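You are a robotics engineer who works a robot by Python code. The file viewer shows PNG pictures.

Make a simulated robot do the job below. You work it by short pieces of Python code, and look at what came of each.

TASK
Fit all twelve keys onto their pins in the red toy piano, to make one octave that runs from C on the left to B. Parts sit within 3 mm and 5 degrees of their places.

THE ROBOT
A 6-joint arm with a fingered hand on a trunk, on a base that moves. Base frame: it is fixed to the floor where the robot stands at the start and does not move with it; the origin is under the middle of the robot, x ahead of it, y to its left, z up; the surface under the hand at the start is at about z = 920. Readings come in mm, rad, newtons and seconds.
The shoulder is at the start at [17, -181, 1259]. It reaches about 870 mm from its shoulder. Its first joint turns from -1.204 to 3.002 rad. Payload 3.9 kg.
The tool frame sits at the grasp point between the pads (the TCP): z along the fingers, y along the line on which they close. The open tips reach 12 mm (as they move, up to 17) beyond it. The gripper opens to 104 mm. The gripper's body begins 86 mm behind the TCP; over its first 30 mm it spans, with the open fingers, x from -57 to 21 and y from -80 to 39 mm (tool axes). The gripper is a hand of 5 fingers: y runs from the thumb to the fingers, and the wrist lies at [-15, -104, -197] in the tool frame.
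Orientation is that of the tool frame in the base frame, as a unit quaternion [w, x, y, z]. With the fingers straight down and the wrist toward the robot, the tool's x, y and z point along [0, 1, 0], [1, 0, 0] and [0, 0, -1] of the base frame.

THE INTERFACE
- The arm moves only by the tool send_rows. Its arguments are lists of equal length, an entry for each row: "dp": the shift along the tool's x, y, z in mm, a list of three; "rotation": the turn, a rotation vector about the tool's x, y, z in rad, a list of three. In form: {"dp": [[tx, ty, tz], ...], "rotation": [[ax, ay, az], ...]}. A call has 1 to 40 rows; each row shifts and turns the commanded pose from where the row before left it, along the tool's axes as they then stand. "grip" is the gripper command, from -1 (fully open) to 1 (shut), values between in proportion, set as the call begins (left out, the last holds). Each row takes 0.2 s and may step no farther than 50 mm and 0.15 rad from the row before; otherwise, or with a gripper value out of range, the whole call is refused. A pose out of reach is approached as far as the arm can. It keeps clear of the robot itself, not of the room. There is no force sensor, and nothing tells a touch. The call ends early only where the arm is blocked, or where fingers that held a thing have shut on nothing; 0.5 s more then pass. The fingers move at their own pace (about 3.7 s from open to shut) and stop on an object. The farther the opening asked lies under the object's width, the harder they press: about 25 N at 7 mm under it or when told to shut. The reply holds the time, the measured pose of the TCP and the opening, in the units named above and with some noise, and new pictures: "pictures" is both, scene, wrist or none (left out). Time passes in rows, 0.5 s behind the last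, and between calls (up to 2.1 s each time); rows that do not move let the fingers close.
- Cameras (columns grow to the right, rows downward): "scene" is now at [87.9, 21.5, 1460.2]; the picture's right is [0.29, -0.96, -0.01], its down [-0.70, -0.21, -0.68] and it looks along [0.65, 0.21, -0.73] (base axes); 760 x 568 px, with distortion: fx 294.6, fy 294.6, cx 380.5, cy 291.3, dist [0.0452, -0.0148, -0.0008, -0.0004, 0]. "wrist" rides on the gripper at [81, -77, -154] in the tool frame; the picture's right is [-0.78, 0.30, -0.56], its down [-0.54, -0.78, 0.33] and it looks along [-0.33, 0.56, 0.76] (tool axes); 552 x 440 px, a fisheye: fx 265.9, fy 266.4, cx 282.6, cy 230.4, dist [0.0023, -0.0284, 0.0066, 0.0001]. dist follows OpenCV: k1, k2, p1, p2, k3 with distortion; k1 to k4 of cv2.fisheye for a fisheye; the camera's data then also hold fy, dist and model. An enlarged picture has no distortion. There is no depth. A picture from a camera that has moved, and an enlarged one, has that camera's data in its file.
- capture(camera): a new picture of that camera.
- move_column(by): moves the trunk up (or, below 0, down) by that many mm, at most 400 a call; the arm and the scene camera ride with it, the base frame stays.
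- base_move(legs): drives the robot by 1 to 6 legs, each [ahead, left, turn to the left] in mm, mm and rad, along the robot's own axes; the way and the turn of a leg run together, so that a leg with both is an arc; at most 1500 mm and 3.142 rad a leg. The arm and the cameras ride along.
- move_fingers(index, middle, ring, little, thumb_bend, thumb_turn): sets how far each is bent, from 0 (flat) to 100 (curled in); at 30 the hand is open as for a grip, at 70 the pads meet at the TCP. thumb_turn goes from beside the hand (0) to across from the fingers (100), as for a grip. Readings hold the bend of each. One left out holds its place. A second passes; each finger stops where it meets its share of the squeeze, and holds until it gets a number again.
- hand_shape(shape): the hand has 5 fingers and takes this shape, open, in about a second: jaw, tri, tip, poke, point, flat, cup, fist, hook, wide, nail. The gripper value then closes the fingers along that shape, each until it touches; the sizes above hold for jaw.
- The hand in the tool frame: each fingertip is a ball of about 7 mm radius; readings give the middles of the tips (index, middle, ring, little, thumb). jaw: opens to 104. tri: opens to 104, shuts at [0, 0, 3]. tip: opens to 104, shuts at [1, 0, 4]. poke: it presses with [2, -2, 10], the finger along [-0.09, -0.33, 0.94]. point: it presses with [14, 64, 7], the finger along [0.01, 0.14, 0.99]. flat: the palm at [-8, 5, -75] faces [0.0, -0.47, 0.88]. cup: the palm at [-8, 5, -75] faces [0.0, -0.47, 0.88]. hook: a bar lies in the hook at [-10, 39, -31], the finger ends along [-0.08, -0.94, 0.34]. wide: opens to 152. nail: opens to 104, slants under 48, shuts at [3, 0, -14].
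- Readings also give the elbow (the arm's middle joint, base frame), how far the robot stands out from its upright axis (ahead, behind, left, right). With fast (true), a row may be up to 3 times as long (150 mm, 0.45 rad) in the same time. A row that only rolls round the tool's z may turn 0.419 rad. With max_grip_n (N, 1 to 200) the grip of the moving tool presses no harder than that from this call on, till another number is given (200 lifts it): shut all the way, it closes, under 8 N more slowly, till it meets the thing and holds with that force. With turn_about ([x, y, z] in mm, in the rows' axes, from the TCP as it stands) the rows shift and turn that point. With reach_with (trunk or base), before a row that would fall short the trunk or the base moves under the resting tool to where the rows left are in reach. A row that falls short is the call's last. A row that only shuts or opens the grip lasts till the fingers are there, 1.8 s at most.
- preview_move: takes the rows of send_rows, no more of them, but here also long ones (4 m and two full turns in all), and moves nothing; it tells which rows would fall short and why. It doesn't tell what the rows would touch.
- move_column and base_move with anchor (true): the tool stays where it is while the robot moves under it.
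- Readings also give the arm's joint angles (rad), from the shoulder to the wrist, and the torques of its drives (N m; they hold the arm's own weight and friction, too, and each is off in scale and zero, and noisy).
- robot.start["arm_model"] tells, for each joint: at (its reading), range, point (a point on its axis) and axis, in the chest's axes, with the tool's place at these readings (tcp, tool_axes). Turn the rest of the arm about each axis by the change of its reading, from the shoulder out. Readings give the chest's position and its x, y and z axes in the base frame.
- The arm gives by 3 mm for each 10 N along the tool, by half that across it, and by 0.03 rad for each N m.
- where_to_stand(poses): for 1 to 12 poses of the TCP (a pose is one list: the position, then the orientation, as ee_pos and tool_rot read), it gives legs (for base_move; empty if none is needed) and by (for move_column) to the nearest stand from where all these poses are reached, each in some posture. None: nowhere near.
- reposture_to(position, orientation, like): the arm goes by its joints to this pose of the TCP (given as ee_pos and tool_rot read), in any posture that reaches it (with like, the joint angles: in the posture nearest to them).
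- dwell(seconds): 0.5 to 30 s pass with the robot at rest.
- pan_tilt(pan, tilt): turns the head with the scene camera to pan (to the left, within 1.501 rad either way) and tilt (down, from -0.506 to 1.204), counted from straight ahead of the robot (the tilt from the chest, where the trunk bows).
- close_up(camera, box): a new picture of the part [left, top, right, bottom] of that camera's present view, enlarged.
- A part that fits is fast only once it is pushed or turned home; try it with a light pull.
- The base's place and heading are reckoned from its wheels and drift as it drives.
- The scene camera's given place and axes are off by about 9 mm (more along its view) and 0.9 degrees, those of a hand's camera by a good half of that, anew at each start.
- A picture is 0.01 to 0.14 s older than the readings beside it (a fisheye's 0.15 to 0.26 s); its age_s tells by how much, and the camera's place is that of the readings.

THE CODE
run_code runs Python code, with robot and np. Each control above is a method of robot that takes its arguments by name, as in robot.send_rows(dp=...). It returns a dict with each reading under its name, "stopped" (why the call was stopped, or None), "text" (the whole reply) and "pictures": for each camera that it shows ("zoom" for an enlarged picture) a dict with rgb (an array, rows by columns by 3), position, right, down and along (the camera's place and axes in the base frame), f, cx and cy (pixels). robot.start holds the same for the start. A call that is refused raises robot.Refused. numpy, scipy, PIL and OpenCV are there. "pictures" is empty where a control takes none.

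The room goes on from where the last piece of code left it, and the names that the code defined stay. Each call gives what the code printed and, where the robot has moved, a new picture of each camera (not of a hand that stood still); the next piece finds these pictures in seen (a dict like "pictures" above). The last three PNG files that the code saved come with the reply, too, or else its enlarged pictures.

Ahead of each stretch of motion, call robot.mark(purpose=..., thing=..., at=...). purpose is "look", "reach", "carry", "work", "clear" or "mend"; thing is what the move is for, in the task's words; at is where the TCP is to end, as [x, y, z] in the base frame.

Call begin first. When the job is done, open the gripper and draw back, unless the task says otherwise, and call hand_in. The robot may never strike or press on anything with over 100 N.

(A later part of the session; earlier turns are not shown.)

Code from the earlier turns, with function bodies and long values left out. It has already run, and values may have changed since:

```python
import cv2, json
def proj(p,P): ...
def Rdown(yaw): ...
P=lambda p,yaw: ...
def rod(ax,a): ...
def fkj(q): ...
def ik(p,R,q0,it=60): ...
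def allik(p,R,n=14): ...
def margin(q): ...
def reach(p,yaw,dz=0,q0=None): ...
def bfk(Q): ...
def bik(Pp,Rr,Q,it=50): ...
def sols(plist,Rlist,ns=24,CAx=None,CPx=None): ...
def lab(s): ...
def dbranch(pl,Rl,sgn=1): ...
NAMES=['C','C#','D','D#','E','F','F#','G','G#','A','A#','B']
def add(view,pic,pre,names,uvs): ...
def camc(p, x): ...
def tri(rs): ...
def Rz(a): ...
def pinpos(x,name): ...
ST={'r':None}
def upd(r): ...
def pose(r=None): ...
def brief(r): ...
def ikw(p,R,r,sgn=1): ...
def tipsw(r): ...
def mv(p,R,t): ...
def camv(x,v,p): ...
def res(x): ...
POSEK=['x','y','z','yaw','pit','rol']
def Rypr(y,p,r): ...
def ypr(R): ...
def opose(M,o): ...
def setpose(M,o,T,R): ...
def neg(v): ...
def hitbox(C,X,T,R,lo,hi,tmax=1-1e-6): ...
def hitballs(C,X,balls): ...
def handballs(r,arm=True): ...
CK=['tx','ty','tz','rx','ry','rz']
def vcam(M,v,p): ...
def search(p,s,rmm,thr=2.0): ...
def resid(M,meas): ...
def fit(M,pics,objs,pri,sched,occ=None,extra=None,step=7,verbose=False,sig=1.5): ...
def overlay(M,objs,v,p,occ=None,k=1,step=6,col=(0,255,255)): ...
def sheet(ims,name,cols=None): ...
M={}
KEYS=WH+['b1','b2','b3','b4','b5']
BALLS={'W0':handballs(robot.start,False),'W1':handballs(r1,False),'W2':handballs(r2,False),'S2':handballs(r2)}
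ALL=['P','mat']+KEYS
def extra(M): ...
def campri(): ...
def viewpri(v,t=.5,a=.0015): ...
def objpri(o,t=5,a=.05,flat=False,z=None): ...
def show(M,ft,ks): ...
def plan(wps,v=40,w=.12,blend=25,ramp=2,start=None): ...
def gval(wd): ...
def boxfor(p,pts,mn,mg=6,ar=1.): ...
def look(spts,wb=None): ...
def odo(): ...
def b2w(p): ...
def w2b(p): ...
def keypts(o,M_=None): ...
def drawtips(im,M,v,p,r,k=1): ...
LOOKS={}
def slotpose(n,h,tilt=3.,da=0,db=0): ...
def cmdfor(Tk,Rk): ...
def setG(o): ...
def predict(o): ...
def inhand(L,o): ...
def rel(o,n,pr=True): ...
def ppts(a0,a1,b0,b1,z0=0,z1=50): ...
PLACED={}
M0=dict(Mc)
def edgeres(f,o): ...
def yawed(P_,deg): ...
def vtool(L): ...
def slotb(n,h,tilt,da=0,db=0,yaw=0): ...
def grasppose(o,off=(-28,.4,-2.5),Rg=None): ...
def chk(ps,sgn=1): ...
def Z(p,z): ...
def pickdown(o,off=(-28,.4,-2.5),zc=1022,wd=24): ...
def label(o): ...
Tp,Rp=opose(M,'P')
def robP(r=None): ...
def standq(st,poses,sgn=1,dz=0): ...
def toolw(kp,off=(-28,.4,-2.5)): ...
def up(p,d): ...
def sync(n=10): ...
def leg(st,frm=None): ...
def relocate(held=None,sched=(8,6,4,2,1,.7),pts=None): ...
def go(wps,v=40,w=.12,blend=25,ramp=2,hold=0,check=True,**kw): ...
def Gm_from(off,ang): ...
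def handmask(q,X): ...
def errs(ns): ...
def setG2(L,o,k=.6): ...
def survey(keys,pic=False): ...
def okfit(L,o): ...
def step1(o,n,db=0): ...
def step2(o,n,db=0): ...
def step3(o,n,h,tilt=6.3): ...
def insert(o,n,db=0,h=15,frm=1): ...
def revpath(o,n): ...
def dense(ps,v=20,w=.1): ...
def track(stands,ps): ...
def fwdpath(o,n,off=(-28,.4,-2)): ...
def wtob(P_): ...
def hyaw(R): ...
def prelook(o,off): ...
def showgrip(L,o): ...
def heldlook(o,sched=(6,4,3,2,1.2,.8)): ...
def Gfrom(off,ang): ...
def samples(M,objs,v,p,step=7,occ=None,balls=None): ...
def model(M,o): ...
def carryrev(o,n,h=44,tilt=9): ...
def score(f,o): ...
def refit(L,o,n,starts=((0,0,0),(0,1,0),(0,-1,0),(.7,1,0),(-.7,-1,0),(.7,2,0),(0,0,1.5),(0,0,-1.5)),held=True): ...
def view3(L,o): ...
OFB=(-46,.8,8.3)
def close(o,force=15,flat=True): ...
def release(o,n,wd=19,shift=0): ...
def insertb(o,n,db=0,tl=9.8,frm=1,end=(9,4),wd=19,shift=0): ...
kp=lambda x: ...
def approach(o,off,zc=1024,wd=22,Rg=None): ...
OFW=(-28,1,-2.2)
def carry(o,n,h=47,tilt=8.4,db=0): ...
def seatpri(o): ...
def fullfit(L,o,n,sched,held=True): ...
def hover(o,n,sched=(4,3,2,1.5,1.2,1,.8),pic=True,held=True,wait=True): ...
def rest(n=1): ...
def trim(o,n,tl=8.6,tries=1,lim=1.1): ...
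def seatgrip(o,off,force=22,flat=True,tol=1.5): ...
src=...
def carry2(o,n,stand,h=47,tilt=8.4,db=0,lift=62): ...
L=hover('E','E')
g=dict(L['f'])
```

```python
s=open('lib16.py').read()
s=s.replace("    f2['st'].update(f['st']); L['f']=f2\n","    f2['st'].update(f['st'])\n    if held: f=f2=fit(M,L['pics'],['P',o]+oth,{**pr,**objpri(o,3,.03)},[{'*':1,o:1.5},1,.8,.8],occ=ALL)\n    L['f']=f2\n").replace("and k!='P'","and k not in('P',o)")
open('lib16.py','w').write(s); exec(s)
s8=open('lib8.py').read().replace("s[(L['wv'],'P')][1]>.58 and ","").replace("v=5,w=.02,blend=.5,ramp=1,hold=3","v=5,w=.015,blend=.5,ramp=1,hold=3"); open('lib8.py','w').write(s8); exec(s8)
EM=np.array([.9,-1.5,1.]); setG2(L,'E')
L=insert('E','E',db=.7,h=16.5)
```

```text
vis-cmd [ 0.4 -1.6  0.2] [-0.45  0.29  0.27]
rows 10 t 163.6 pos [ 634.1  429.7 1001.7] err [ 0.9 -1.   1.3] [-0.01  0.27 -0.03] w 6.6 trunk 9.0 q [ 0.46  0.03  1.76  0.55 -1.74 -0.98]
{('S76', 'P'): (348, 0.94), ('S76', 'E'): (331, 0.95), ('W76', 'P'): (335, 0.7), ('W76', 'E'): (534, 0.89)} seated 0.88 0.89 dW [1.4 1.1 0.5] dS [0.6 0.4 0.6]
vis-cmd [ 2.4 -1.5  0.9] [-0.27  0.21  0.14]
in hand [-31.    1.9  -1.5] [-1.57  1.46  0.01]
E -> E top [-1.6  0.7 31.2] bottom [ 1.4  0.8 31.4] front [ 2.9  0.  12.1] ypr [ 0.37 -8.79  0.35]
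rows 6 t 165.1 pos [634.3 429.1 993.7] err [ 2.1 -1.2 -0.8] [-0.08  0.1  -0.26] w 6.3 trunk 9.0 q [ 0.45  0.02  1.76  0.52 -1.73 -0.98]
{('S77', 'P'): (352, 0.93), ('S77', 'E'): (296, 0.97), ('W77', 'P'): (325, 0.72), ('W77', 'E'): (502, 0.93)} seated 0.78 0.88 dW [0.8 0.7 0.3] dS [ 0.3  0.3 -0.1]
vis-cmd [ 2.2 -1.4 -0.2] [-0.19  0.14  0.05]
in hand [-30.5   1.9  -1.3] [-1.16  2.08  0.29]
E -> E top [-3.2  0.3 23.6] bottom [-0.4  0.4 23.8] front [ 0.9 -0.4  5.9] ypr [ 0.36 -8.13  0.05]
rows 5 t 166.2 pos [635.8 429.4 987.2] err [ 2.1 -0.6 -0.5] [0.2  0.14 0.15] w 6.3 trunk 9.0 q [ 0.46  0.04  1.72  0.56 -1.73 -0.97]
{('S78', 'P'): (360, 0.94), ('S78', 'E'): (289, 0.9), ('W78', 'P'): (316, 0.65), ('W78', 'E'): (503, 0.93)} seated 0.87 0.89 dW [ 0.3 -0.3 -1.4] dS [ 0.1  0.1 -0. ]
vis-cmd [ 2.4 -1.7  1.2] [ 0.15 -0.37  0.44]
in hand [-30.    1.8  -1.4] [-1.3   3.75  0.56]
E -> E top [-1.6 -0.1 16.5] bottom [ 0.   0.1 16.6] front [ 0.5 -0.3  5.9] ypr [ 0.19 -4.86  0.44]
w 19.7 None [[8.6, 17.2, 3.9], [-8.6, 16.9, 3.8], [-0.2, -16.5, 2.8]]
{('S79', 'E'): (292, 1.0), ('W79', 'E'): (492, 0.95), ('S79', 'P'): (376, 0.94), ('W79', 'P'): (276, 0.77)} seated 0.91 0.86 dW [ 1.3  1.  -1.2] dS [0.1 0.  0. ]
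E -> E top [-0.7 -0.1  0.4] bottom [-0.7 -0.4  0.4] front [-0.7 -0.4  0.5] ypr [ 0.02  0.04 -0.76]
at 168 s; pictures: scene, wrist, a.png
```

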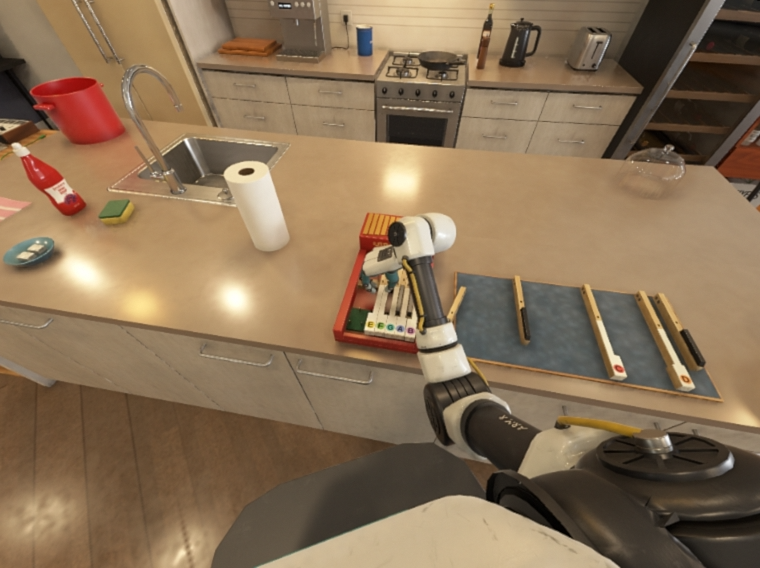

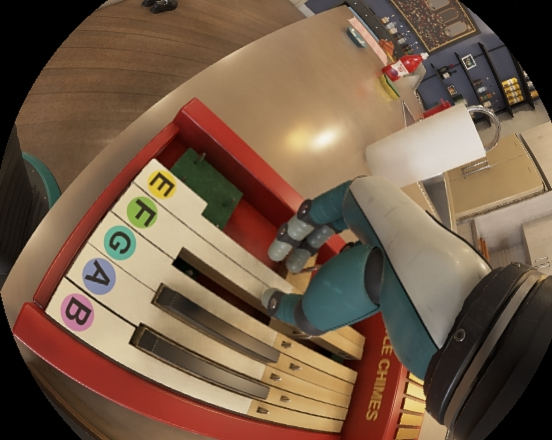

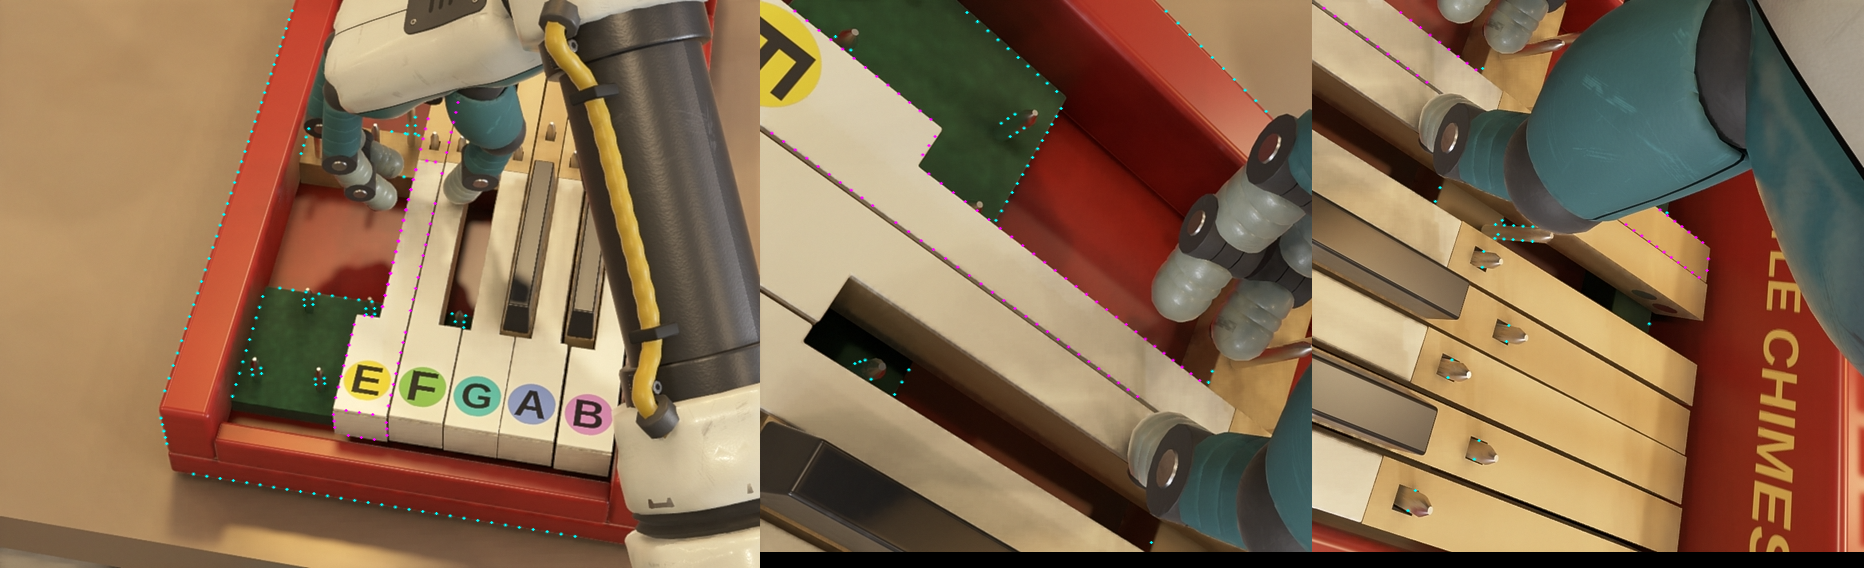

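```python
src=r'''
def fetch(o,off,stand=None,wd=22,force=22,Rg=None,flat=True):
    p0,R0=ST['cmd']; w=[(Z(p0,1024),R0)]
    if stand is not None:
        go([(Z(p0,1024),Rdown(81))],v=15,ramp=1,grip=gval(wd)); robot.mark(purpose='reach',thing=label(o),at=grasppose(o,off,Rg)[0].tolist())
        r=upd(robot.base_move(legs=[leg(stand)])); print('base',r['time'],r['stopped']); assert not r['stopped']; sync(); relocate(); w=[]
    gp,R=grasppose(o,off,Rg); robot.mark(purpose='reach',thing=label(o),at=gp.tolist()); u=-R[:,2]
    go(w+[(Z(gp+u*30,1008),R),(gp+u*18,R)],v=32,blend=[14,20][-len(w)-1:],ramp=3,hold=3,grip=gval(wd)); L=prelook(o,off)
    if np.abs(L['e']).max()>4.5: print('HALT approach'); return L
    go([(gp-L['e']*[.7,.6,.6],R)],v=7,ramp=1,hold=2)
    return seatgrip(o,off,force,flat)
'''
open('lib19.py','w').write(src); exec(src)
for st in [(-575,-250,25),(-575,-265,25),(-575,-265,26.5)]:
    g=toolw(opose(M,'D'),OFW); print(st,track([st],[toolw(slotb('E',50,0,db=st[1]+71),OFW),up(g,62),g]))
L=fetch('D',OFW,(-575,-260,25),wd=20); showgrip(L,'D')
```

```text
(-575, -250, 25) (array([0.149]), array([29.777]), array([1081.606]))
(-575, -265, 25) (array([0.149]), array([30.501]), array([1081.59]))
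(-575, -265, 26.5) (array([0.16]), array([24.651]), array([1080.803]))
rows 4 t 169.1 pos [ 634.9  430.9 1023.4] err [ 1.2  0.9 -0.6] [ 0.11 -0.01 -0.06] w 19.7 trunk 9.0 q [ 0.57  0.07  1.67  0.67 -1.85 -0.81]
base 171.6 None
aim-reading [ 0.4  0.6 -0.2] [-0.09  0.08 -0.08] aim-tracked [ -27.7 -198.3   -0.6] rms 0.28
o80.x=0.48(0.39)  o80.y=-0.96(0.47)  o80.yaw=-0.23(0.03)  S80.tx=0.00(0.30)  S80.ty=-0.04(0.27)  S80.tz=-0.04(0.26)  S80.rx=-0.01(0.02)  S80.ry=0.01(0.03)  S80.rz=-0.01(0.03)
{('S80', 'P'): (566, 0.93), ('S80', 'E'): (289, 0.98), ('S80', 'F'): (379, 0.94), ('S80', 'G'): (216, 1.0), ('S80', 'A'): (241, 0.97), ('S80', 'B'): (290, 0.99), ('S80', 'b1'): (78, 1.0), ('S80', 'b3'): (179, 0.97), ('S80', 'b4'): (183, 0.99)} [-574.5 -260.6   25.2]
rows 22 t 176.0 pos [ 541.8 -228.9  965. ] err [-0.6 -0.8 -1.5] [ 0.01  0.11 -0.17] w 19.7 trunk 9.0 q [ 0.14  1.18  1.12  1.8  -1.53 -1.57]
hand at [-27.5   1.5  15.4] [-0.12 -0.29  0.05] {('S81', 'D'): (209, 1.0), ('W81', 'D'): (632, 0.84)}
vis-cmd [ 0.4  0.3 -0.4]
rows 6 t 178.1 pos [ 540.2 -227.8  947.6] err [-1.9  0.4 -1.1] [-0.   -0.   -0.17] w 19.7 trunk 9.0 q [ 0.16  1.14  1.09  1.76 -1.53 -1.6 ]
hand at [-28.9   1.5  -2.4] [-0.1  -0.27  0.44] {('S82', 'D'): (208, 1.0), ('W82', 'D'): (619, 0.84)}
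vis-cmd [-0.6  0.5 -0.4]
w 6.1 [[9.4, 9.2, 4.2], [-7.9, 10.1, 2.8], [0.4, -11.4, 3.6]]
in hand [-28.8   0.9  -2.3] [ 0.58  0.53 -0.66] {('S83', 'D'): (173, 0.93), ('W83', 'D'): (612, 0.8)}
at 179 s; pictures: scene, wrist, a.png
```

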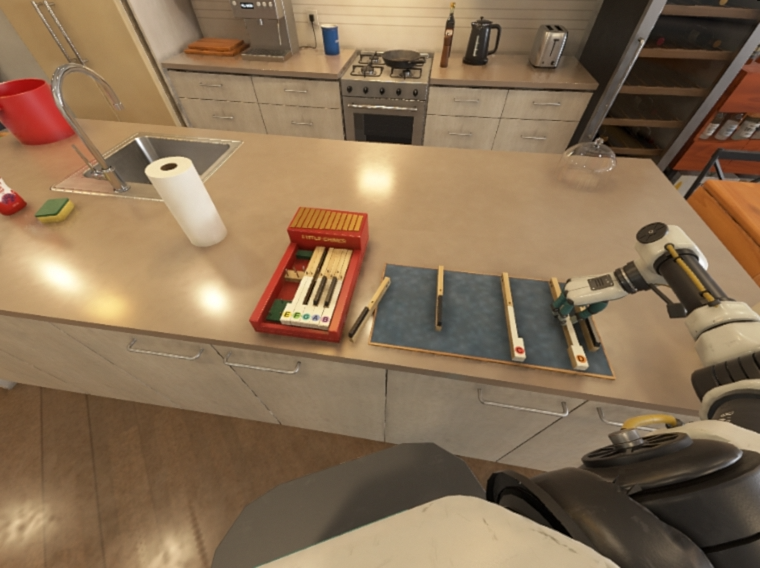

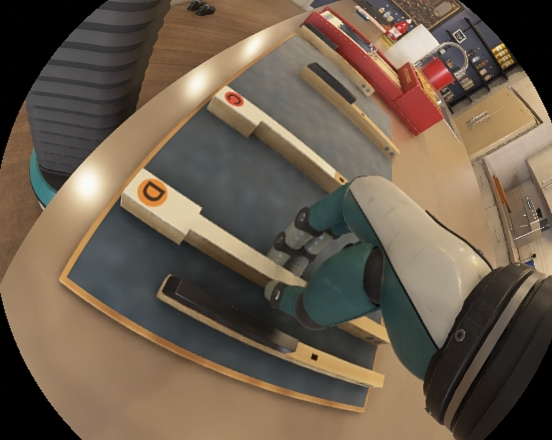

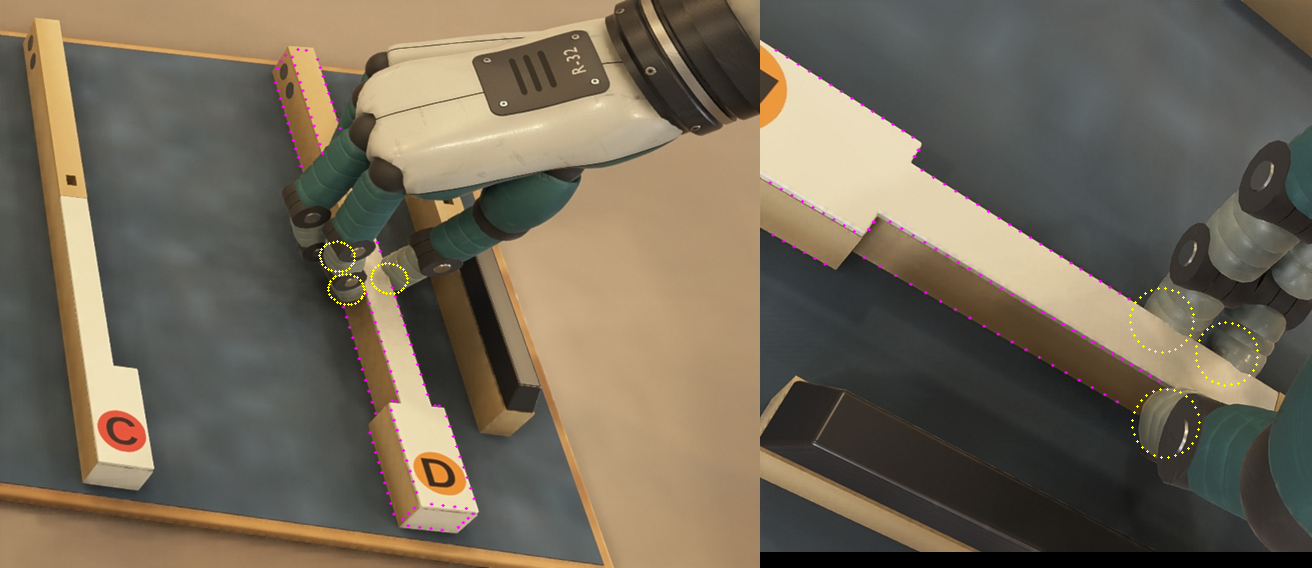

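```python
stands=[(a,b,h) for h in (26,27,28,29,30,31) for a in range(-595,-559,5) for b in range(-100,-59,10)]
res_=[track(stands,fwdpath('C','C')),track(stands,fwdpath('b2','C#',OFB)),track(stands,fwdpath('b1','D#',OFB))]
A_=np.array([x[0] for x in res_]); SV=np.array([x[1] for x in res_])
for i in np.argsort(-np.minimum(A_[:2].min(0),SV[:2].min(0)/200))[:10]: print(stands[i],A_[:,i].round(2),SV[:,i].round(0))
```

```text
(-590, -100, 28) [0.09 0.12 0.19] [19. 34. 56.]
(-585, -90, 27) [0.09 0.11 0.18] [17. 35. 55.]
(-595, -100, 28) [0.1  0.13 0.2 ] [16. 37. 57.]
(-595, -100, 29) [0.12 0.15 0.22] [16. 31. 55.]
(-580, -90, 27) [0.08 0.1  0.18] [16. 31. 54.]
(-595, -100, 27) [0.08 0.1  0.17] [15. 41. 59.]
(-590, -100, 27) [0.07 0.1  0.17] [19. 39. 58.]
(-580, -80, 27) [0.1  0.13 0.2 ] [14. 29. 52.]
(-575, -80, 26) [0.07 0.09 0.17] [17. 32. 52.]
(-585, -100, 28) [0.09 0.11 0.18] [13. 31. 55.]
at 179 s; pictures: none, as the robot has not moved
```

```python
EM=np.array([1.3,-2.2,1.]); Gfrom(L['ih'][0]+[0,.5,.4],L['ih'][1]+[0,1.6,-.3])
r=carry2('D','D',(-583,-84,27.2),db=.6); L=hover('D','D'); rel('E','E')
```

```text
rows 6 t 181.1 pos [ 542.  -228.2 1009.9] err [-0.1  0.  -0.8] [0.13 0.22 0.06] w 5.8 trunk 9.0 q [ 0.07  1.32  1.21  1.95 -1.5  -1.51]
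base 183.1 None 5.8
aim-reading [-1.1 -1.  -0.9] [ 0.01  0.07 -0.03] aim-tracked [ 31.2 200.8   0.2] rms 0.29
o84.x=1.40(0.40)  o84.y=-2.73(0.47)  o84.yaw=-0.31(0.03)  S84.tx=0.00(0.30)  S84.ty=-0.07(0.27)  S84.tz=-0.08(0.25)  S84.rx=-0.01(0.02)  S84.ry=0.01(0.03)  S84.rz=-0.00(0.03)
{('S84', 'P'): (754, 0.93), ('S84', 'E'): (286, 1.0), ('S84', 'F'): (443, 0.9), ('S84', 'G'): (316, 0.96), ('S84', 'A'): (387, 0.99), ('S84', 'B'): (501, 0.99), ('S84', 'b1'): (94, 1.0), ('S84', 'b3'): (190, 0.92), ('S84', 'b4'): (293, 0.94)} [-585.9  -82.1   27.3]
rows 24 t 187.9 pos [ 637.   461.  1017.4] err [-0.6 -0.9  1.6] [-0.11  0.14  0.02] w 6.1 trunk 9.0 q [ 0.54 -0.04  1.68  0.46 -1.71 -0.95]
{('S85', 'P'): (229, 0.93), ('S85', 'D'): (317, 0.83), ('W85', 'P'): (303, 0.86), ('W85', 'D'): (628, 0.91)} seated 0.99 0.96 dW [ 2.6 -0.3  0.3] dS [0.3 0.1 0.6]
vis-cmd [ 1.7 -1.2  2.3] [-0.5   0.2   0.28]
in hand [-28.5   1.8  -2.8] [ 1.53  3.91 -1.56]
D -> D top [-2.5  1.9 47.8] bottom [-0.2  1.5 48. ] front [ 0.6 -1.3 33.9] ypr [ 1.32 -6.42 -1.28]
E -> E top [-0.8 -0.1  0.5] bottom [-0.8 -0.6  0.6] front [-0.8 -0.6  0.6] ypr [ 0.01  0.02 -1.52]
at 188 s; pictures: scene, wrist, a.png
```

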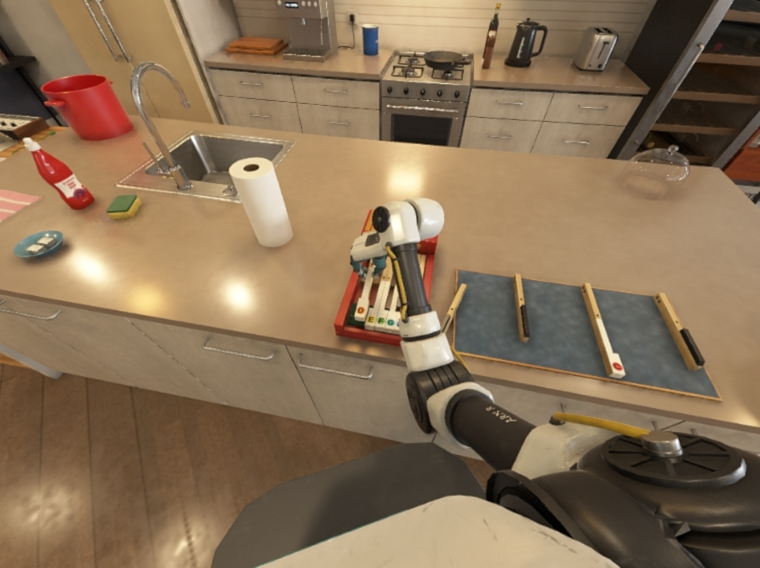

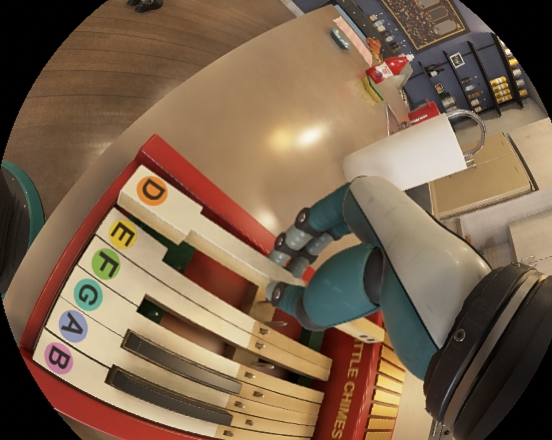

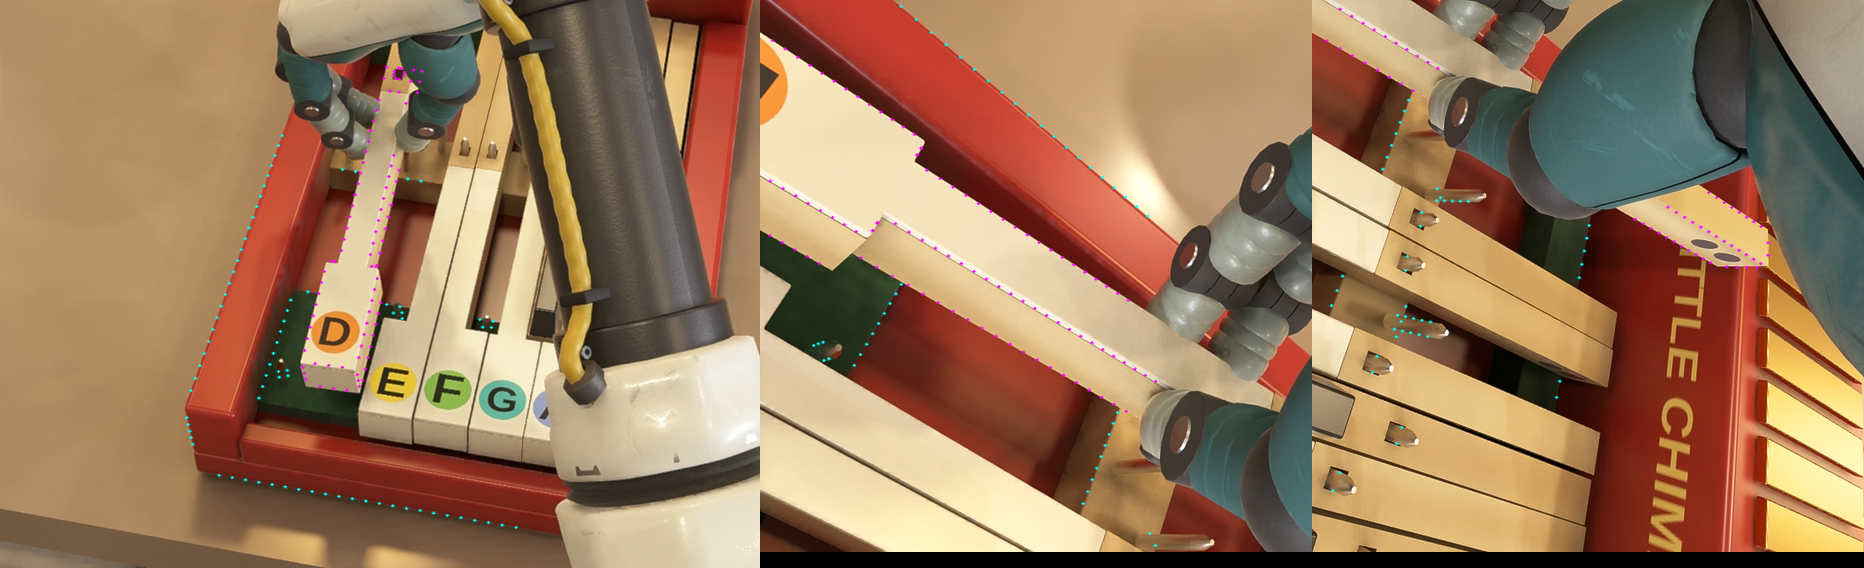

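```python
EM=np.array([1.6,-1.6,1.3]); setG2(L,'D')
L=insert('D','D',db=.7,h=14.5)
```

```text
vis-cmd [ 1.7 -1.2  2.3] [-0.5   0.2   0.28]
rows 10 t 190.0 pos [636.  461.9 999.9] err [-1.1  0.5  1.3] [0.02 0.14 0.1 ] w 6.0 trunk 9.0 q [ 0.49 -0.05  1.7   0.44 -1.64 -0.97]
{('S86', 'P'): (200, 0.94), ('S86', 'D'): (244, 0.87), ('W86', 'P'): (275, 0.68), ('W86', 'D'): (526, 0.94)} seated 0.98 0.93 dW [ 1.4 -0.2 -0.4] dS [0.1 0.1 0.4]
vis-cmd [ 0.7 -0.7  1.9] [-0.4   0.41  0.36]
in hand [-28.8   1.7  -2.9] [ 2.15  3.95 -1.8 ]
D -> D top [-3.9  1.7 31.2] bottom [-1.   1.5 31.4] front [ 0.3 -0.3 13.1] ypr [ 0.85 -8.34 -0.65]
rows 6 t 191.3 pos [635.9 460.9 993.8] err [-1.   0.2  1. ] [0.22 0.12 0.18] w 6.6 trunk 9.0 q [ 0.47 -0.04  1.7   0.44 -1.61 -0.97]
{('S87', 'P'): (219, 0.92), ('S87', 'D'): (188, 0.65), ('W87', 'P'): (368, 0.75), ('W87', 'D'): (518, 0.94)} seated 0.98 0.9 dW [ 3.1 -0.1 -0.4] dS [ 0.   0.2 -0.1]
vis-cmd [ 1.2 -0.8  1.8] [-0.27  0.31  0.5 ]
in hand [-28.8   1.7  -3. ] [ 2.42  3.84 -1.88]
D -> D top [-3.4  0.7 25.8] bottom [-0.4  0.7 26. ] front [ 1.1 -0.6  6.7] ypr [ 0.57 -8.77 -0.32]
HALT 2
at 191 s; pictures: scene, wrist, a.png
```

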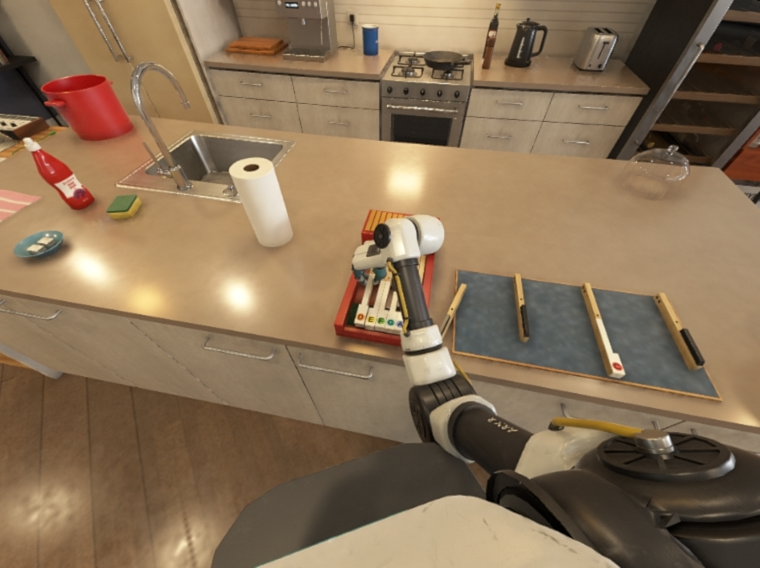

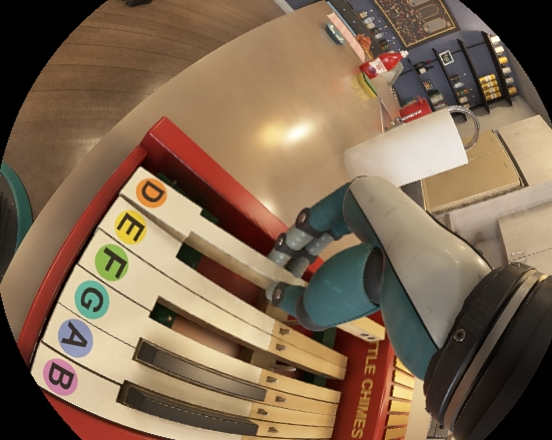

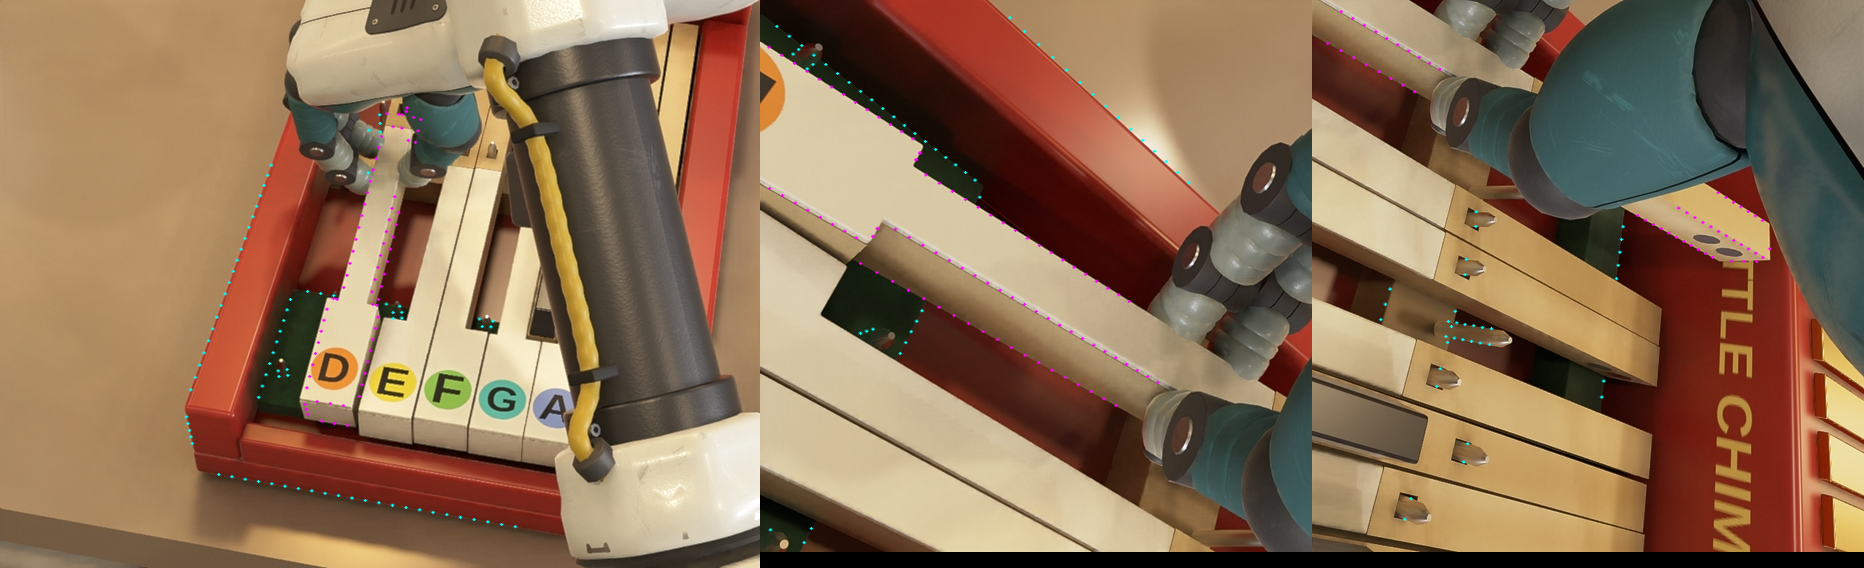

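```python
rest(); L=hover('D','D'); t,b,f,an=L['rel']
if okfit(L,'D') and b[2]<27.6 and f[2]<8.2 and max(abs(b[1]),abs(f[1]))<1.3: L=insert('D','D',h=14,frm=3)
```

```text
{('S88', 'P'): (216, 0.91), ('S88', 'D'): (241, 0.78), ('W88', 'P'): (345, 0.54), ('W88', 'D'): (527, 0.94)} seated 0.98 0.88 dW [ 2.2  0.3 -0.7] dS [0.1 0.2 0.5]
vis-cmd [ 1.  -1.   1.7] [-0.11  0.26  0.48]
in hand [-29.5   1.7  -2.9] [ 1.61  3.99 -1.8 ]
D -> D top [-2.9  0.  25.6] bottom [ 0.1  0.1 25.8] front [1.5 0.7 6.8] ypr [-0.28 -8.65  0.1 ]
rows 5 t 193.1 pos [636.4 459.8 983.6] err [-0.6 -1.   0.8] [0.24 0.16 0.31] w 6.5 trunk 9.0 q [ 0.48 -0.02  1.65  0.48 -1.62 -0.97]
{('S89', 'P'): (255, 0.92), ('S89', 'D'): (224, 0.88), ('W89', 'P'): (386, 0.77), ('W89', 'D'): (437, 0.92)} seated 0.98 0.87 dW [ 1.  -0.1 -0.6] dS [0.1 0.2 0.1]
vis-cmd [ 0.7 -1.8  0.9] [-0.2   0.24  0.6 ]
in hand [-30.6   1.9  -2.9] [ 1.47  3.31 -0.6 ]
D -> D top [-1.9 -0.5 13.8] bottom [ 0.4 -0.2 13.9] front [ 1.3 -0.6 -0.7] ypr [ 0.2  -6.65  0.99]
w 19.2 None [[8.8, 17.0, 3.8], [-9.0, 16.4, 3.5], [1.3, -17.1, 2.6]]
{('S90', 'D'): (257, 0.66), ('W90', 'D'): (509, 0.84), ('S90', 'P'): (261, 0.95), ('W90', 'P'): (392, 0.76)} seated 0.88 0.89 dW [0.6 0.1 0.3] dS [0.  0.1 0.1]
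D -> D top [-0.6  0.4 -0.3] bottom [-0.8  0.7 -0.3] front [-0.8 -0.8  1.1] ypr [0.69 0.61 0.76]
at 195 s; pictures: scene, wrist, a.png
```

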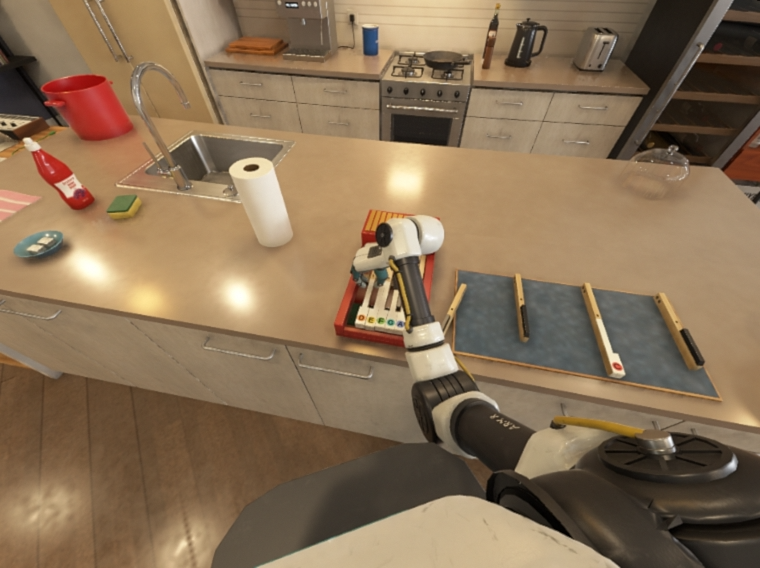

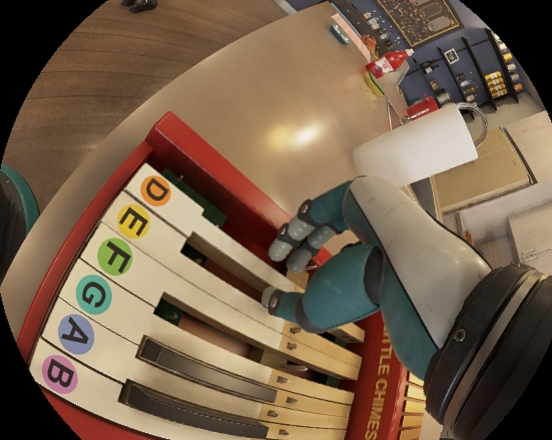

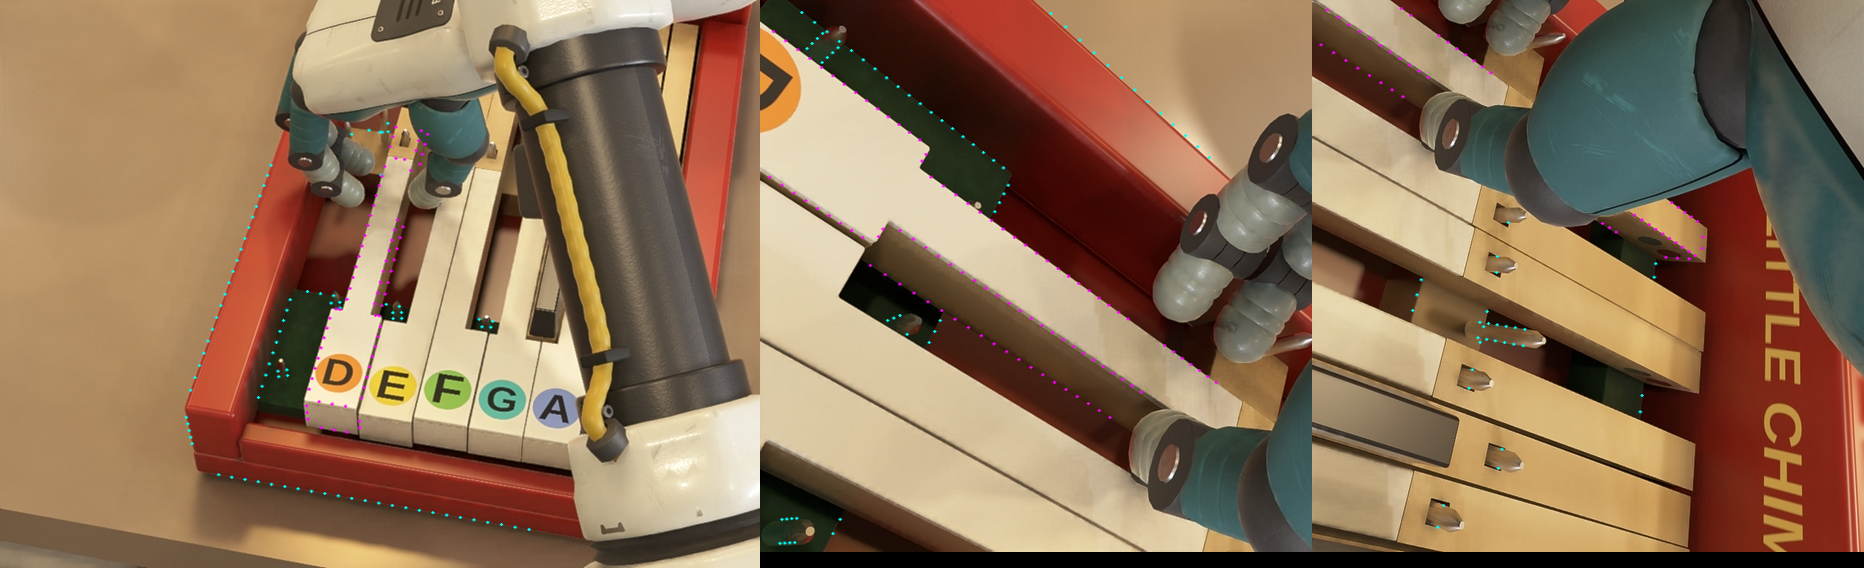

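```python
src=r'''
def audit(pic=True):
    L=look([ppts(-165,-20,-95,95,10,35),ppts(-40,115,-95,95,10,35)],[]); pr={**viewpri(L['sv'],1,.002)}
    fit(M,L['pics'],['P'],pr,[2,1.5,1,.8],occ=ALL)
    for k in PLACED: pr.update(seatpri(k))
    f=fit(M,L['pics'],['P']+list(PLACED),pr,[1.2,1,.8,.6],occ=ALL)
    for k in sorted(PLACED,key=lambda k:NAMES.index(PLACED[k])):
        t,b,fr,an=rel(k,PLACED[k],False); print(PLACED[k],t.round(1),an.round(1),f['st'].get((L['sv'],k)),end=' | ')
    print(); return L
def findtips(v,p):
    q=vcam(M,v,p); T,R=opose(M,'P'); C=q['position']; out=[]
    X=np.array([[M['abk'] if '#' in n else 0,M['b'+n],M['zbt']] for n in NAMES])@R.T+T
    ok=~(handmask(q,X) if v[0]=='W' else hitballs(C,X,BALLS.get(v)))
    for o in KEYS:
        T2,R2=opose(M,o)
        for lo,hi in model(M,o)[1]: ok&=~hitbox(C,X,T2,R2,lo-1,hi+1)
    h,w=p['rgb'].shape[:2]; B=cv2.GaussianBlur(p['rgb'][...,2].astype(np.float32),(0,0),1.)
    for x,uv in zip(X[ok],proj(q,X[ok]) if ok.any() else []):
        dep=(x-C)@q['along']; ppm=q['f']/dep; k=int(2.2*ppm)+1; u0,v0=np.round(uv).astype(int)
        if dep<50 or min(u0,v0)<k or u0>=w-k or v0>=h-k: continue
        a=B[v0-k:v0+k+1,u0-k:u0+k+1]; m,md=a.max(),np.percentile(a,70)
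        if m-md<45: continue
        wt=np.clip(a-(m+md)/2,0,None); n,lab=cv2.connectedComponents((wt>0).astype(np.uint8)); wt=wt*(lab==lab.flat[a.argmax()]); ar=(wt>0).sum()/ppm**2
        if not .8<ar<5: continue
        yy,xx=np.mgrid[-k:k+1,-k:k+1]; out.append((v,p,x,np.array([u0+(wt*xx).sum()/wt.sum(),v0+(wt*yy).sum()/wt.sum()]),ppm))
    return out
'''
open('lib20.py','w').write(src); exec(src)
for n in (85,88,90):
    for v,p in LOOKS[n]['pics']:
        for v,p,x,uv,ppm in findtips(v,p): print(v,(Rp.T@(x-Tp)).round(0)[:2],((proj(vcam(M,v,p),x)[0]-uv)/ppm).round(2),end='; ')
    print()
setpose(M,'D',*slotb('D',.5,0,da=-.6))
L=fetch('C',OFW); La=audit(); sheet([La['pics'][0][1]['rgb'],La['pics'][1][1]['rgb']],'a.png')
```

```text
W85 [-0. 18.] [ 0.22 -0.07]; W85 [-0.  5.] [0.08 0.  ]; W85 [16. -8.] [ 0.19 -0.06]; W85 [ -0. -22.] [-0.1   0.12]; W85 [ 16. -35.] [-0.05  0.09]; W85 [  0. -48.] [-0.21  0.05]; 
W88 [-0. 18.] [ 1.19 -0.47]; W88 [-0.  5.] [ 0.96 -0.37]; W88 [16. -8.] [ 1.23 -0.39]; W88 [ -0. -22.] [0.24 0.02]; W88 [ 16. -35.] [ 1.05 -0.32]; W88 [  0. -48.] [ 0.4  -0.16]; 
S90 [ 0. 47.] [-0.13 -0.66]; S90 [ 0. 47.] [-0.14 -0.59]; W90 [-0.  5.] [ 1.1  -0.41]; W90 [16. -8.] [ 1.27 -0.43]; W90 [ -0. -22.] [0.26 0.05]; W90 [ 16. -35.] [ 0.92 -0.27]; W90 [  0. -48.] [ 0.4  -0.15]; 
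rows 26 t 200.8 pos [562.5 -96.1 966.3] err [ 1.   0.4 -0.2] [-0.    0.    0.09] w 22.4 trunk 9.0 q [ 0.35  1.15  0.78  1.66 -1.68 -1.77]
hand at [-25.8   3.4  15.7] [-0.33 -0.    0.75] {('S91', 'C'): (207, 0.98), ('W91', 'C'): (610, 0.96)}
vis-cmd [2.1 2.3 0.2]
rows 6 t 202.1 pos [559.9 -98.6 949. ] err [ 0.1 -1.   0.6] [-0.12 -0.11  0.2 ] w 22.4 trunk 9.0 q [ 0.42  1.1   0.69  1.58 -1.69 -1.84]
hand at [-29.    1.   -1.8] [-0.33 -0.12  0.9 ] {('S92', 'C'): (211, 0.97), ('W92', 'C'): (611, 0.94)}
vis-cmd [0.3 1.5 0.9]
w 4.7 [[7.6, 10.6, 4.1], [-7.8, 9.4, 4.4], [0.2, -11.6, 3.0]]
in hand [-30.7  -0.7  16.5] [ 0.75  0.27 23.4 ] {('S93', 'C'): (69, 0.59), ('W93', 'C'): (795, 0.93)}
D [-0.5  0.3  0.5] [ 0.2 -0.  -0. ] (441, 1.0) | E [-0.7 -0.2  0.5] [ 0.  -0.  -0.7] (334, 0.99) | F [ 0.2 -0.2  0.5] [0.1 0.  0.4] (530, 0.98) | G [-0.2  0.2  0.5] [ 0.2 -0.  -0.3] (422, 0.91) | G# [-0.4  0.1  0.5] [-0.1  0.  -0.1] (197, 0.82) | A [0.  0.1 0.5] [ 0.1 -0.  -0.3] (427, 0.98) | A# [0.4 0.  0.5] [ 0.1 -0.   0.3] (315, 1.0) | B [-0.8 -0.4  0.5] [ 0. -0. -0.] (508, 1.0) |
at 204 s; pictures: scene, wrist, a.png
```

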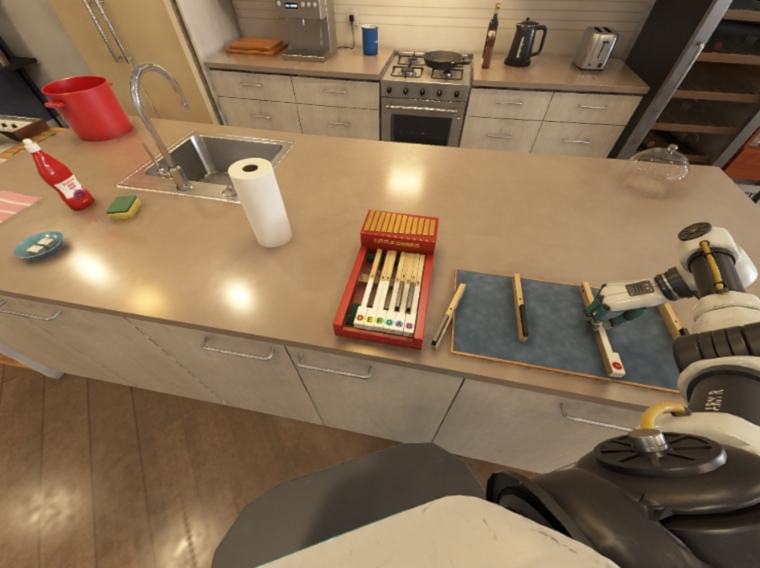

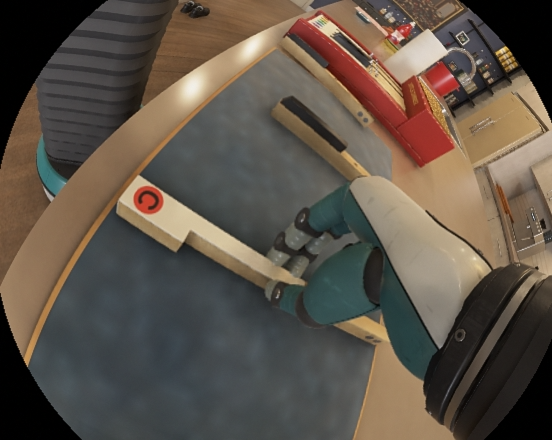

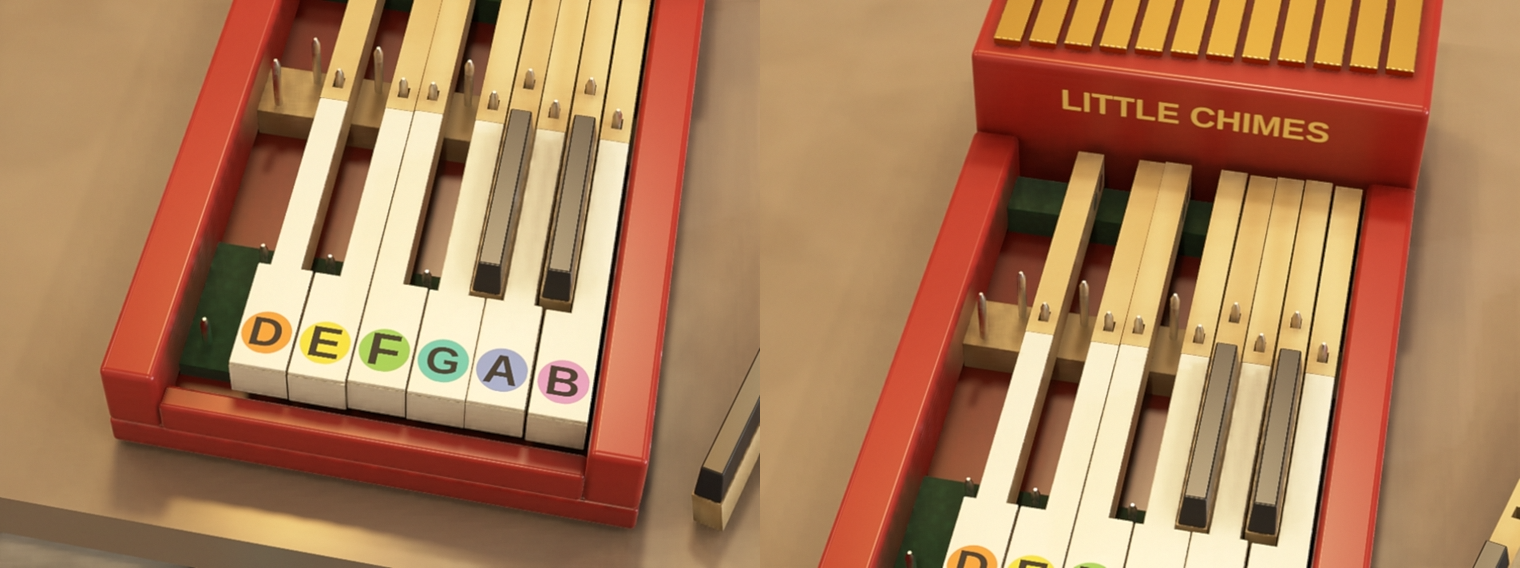

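```python
s=open('lib16.py').read()
s=s.replace("    fit(M,L['pics'],['P']+oth,pr,[2.5,2,1.5,1],occ=ALL,step=10)\n",
"""    fit(M,L['pics'],['P']+oth,pr,[2.5,2],occ=ALL,step=10)
    TP=[t for v,p in L['pics'] if v[0]=='W' for t in findtips(v,p)]
    def tres(M,TP): return np.array([(proj(vcam(M,v,p),x)[0]-uv)/ppm for v,p,x,uv,ppm in TP])
    if len(TP)>2: d=tres(M,TP); TP=[t for t,e in zip(TP,d) if np.linalg.norm(e-np.median(d,0))<.55]
    ex=(lambda M:tres(M,TP).ravel()/.06) if len(TP)>1 else None
    fit(M,L['pics'],['P']+oth,pr,[2,1.5,1],occ=ALL,step=10,extra=ex)
""").replace("pr.update(seatpri(k))","pr.update({a:(SEAT.get(a,m),sd*(.5 if a in SEAT else 1)) for a,(m,sd) in seatpri(k).items()})").replace("[1,.8,.6],occ=ALL)","[1,.8,.6],occ=ALL,extra=ex)").replace("1,.8,.8],occ=ALL)\n    L['f']","1,.8,.8],occ=ALL,extra=ex)\n    L['f']")
s=s.replace("    if held: predict(o)\n","    if held: predict(o)\n    M.update({a:v for a,v in SEAT.items() if a.split('.')[0]!=o})\n").replace("'seated',","'tips',len(TP),np.abs(tres(M,TP)).max().round(2) if TP else '','seated',")
open('lib16.py','w').write(s); exec(s)
def keepseat(): SEAT.update({k+'.'+a:M[k+'.'+a] for k in PLACED for a in POSEK})
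SEAT={}; keepseat()
s=open('lib14.py').read().replace("    if flat: pr[o+'.z']","    pw='W%d'%(ST['n']-1)\n    for k,sd in zip(CK,[.4]*3+[.001]*3): pr[L['wv']+'.'+k]=(M.get(pw+'.'+k,0),sd); M[L['wv']+'.'+k]=M.get(pw+'.'+k,0)\n    pr[o+'.rol']=(None,.008)\n    if flat: pr[o+'.z']").replace("[4,3,2,1.5,1,.7]","[2.5,2,1.5,1,.7]").replace("viewpri(L['sv'],1.5,.003)","viewpri(L['sv'],.5,.001)")
open('lib14.py','w').write(s); exec(s)
setpose(M,'C',*opose(M0,'C')); pr={**viewpri(L['sv'],.5,.001),**objpri('C',2,.03),'C.z':(None,.5),'C.pit':(0,.004),'C.rol':(0,.008)}
for k,sd in zip(CK,[.4]*3+[.001]*3): pr['W93.'+k]=(M['W92.'+k],sd); M['W93.'+k]=M['W92.'+k]; M['S93.'+k]=M['S92.'+k]
f=fit(M,L['pics'],ALL,pr,[2,1.5,1,.7]); print(f['st']); L['ih']=inhand(L,'C'); print(L['ih']); showgrip(L,'C')
```

```text
{('S93', 'mat'): (40, 1.0), ('S93', 'C'): (205, 0.97), ('S93', 'b2'): (15, 0.27), ('S93', 'b5'): (15, 1.0), ('W93', 'C'): (603, 0.93), ('W93', 'mat'): (51, 0.86), ('W93', 'b2'): (44, 0.68)}
(array([-29.3,   1.2,  -1.9]), array([ 0.39, -0.14, -1.86]))
at 204 s; pictures: a.png
```

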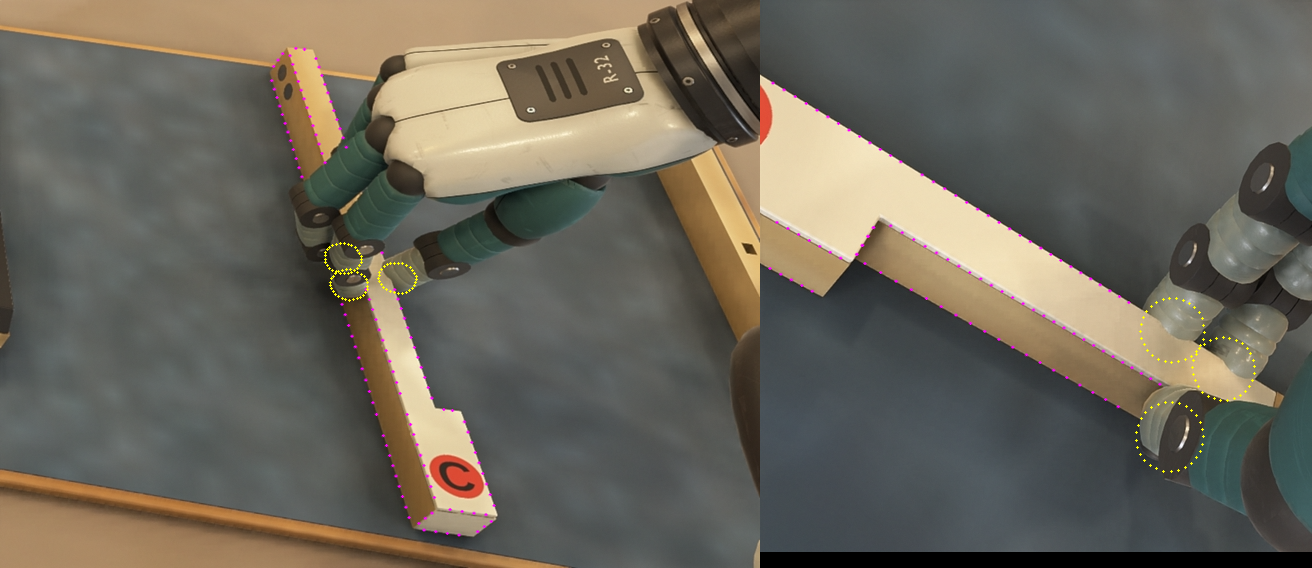

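```python
import dis
EM=np.array([1.2,-2,1.3])
Gfrom(L['ih'][0]+[0,.5,.3],L['ih'][1]+[.3,2.5,0])
carry2('C','C',None,db=.7)
L=hover('C','C')
```

```text
rows 29 t 210.4 pos [ 643.8  490.7 1016.6] err [2.3 0.4 0.8] [0.26 0.17 0.12] w 5.0 trunk 9.0 q [ 0.57 -0.1   1.62  0.42 -1.67 -0.96]
{('S95', 'P'): (170, 0.94), ('S95', 'C'): (305, 0.83), ('W95', 'P'): (288, 0.7), ('W95', 'C'): (613, 0.91)} tips 5 0.26 seated 0.98 0.96 dW [-0.1 -0.8  0.1] dS [-0.3  0.1 -0.1]
vis-cmd [ 3.1 -0.8  2. ] [ 0.28 -0.11  0.34]
in hand [-29.9   1.9  -2.2] [-0.63  0.31 -0.85]
C -> C top [-0.5  1.2 49. ] bottom [ 3.1  1.7 49.4] front [ 5.3  4.1 26.4] ypr [ -1.12 -10.5    1.56]
at 210 s; pictures: scene, wrist, a.png
```

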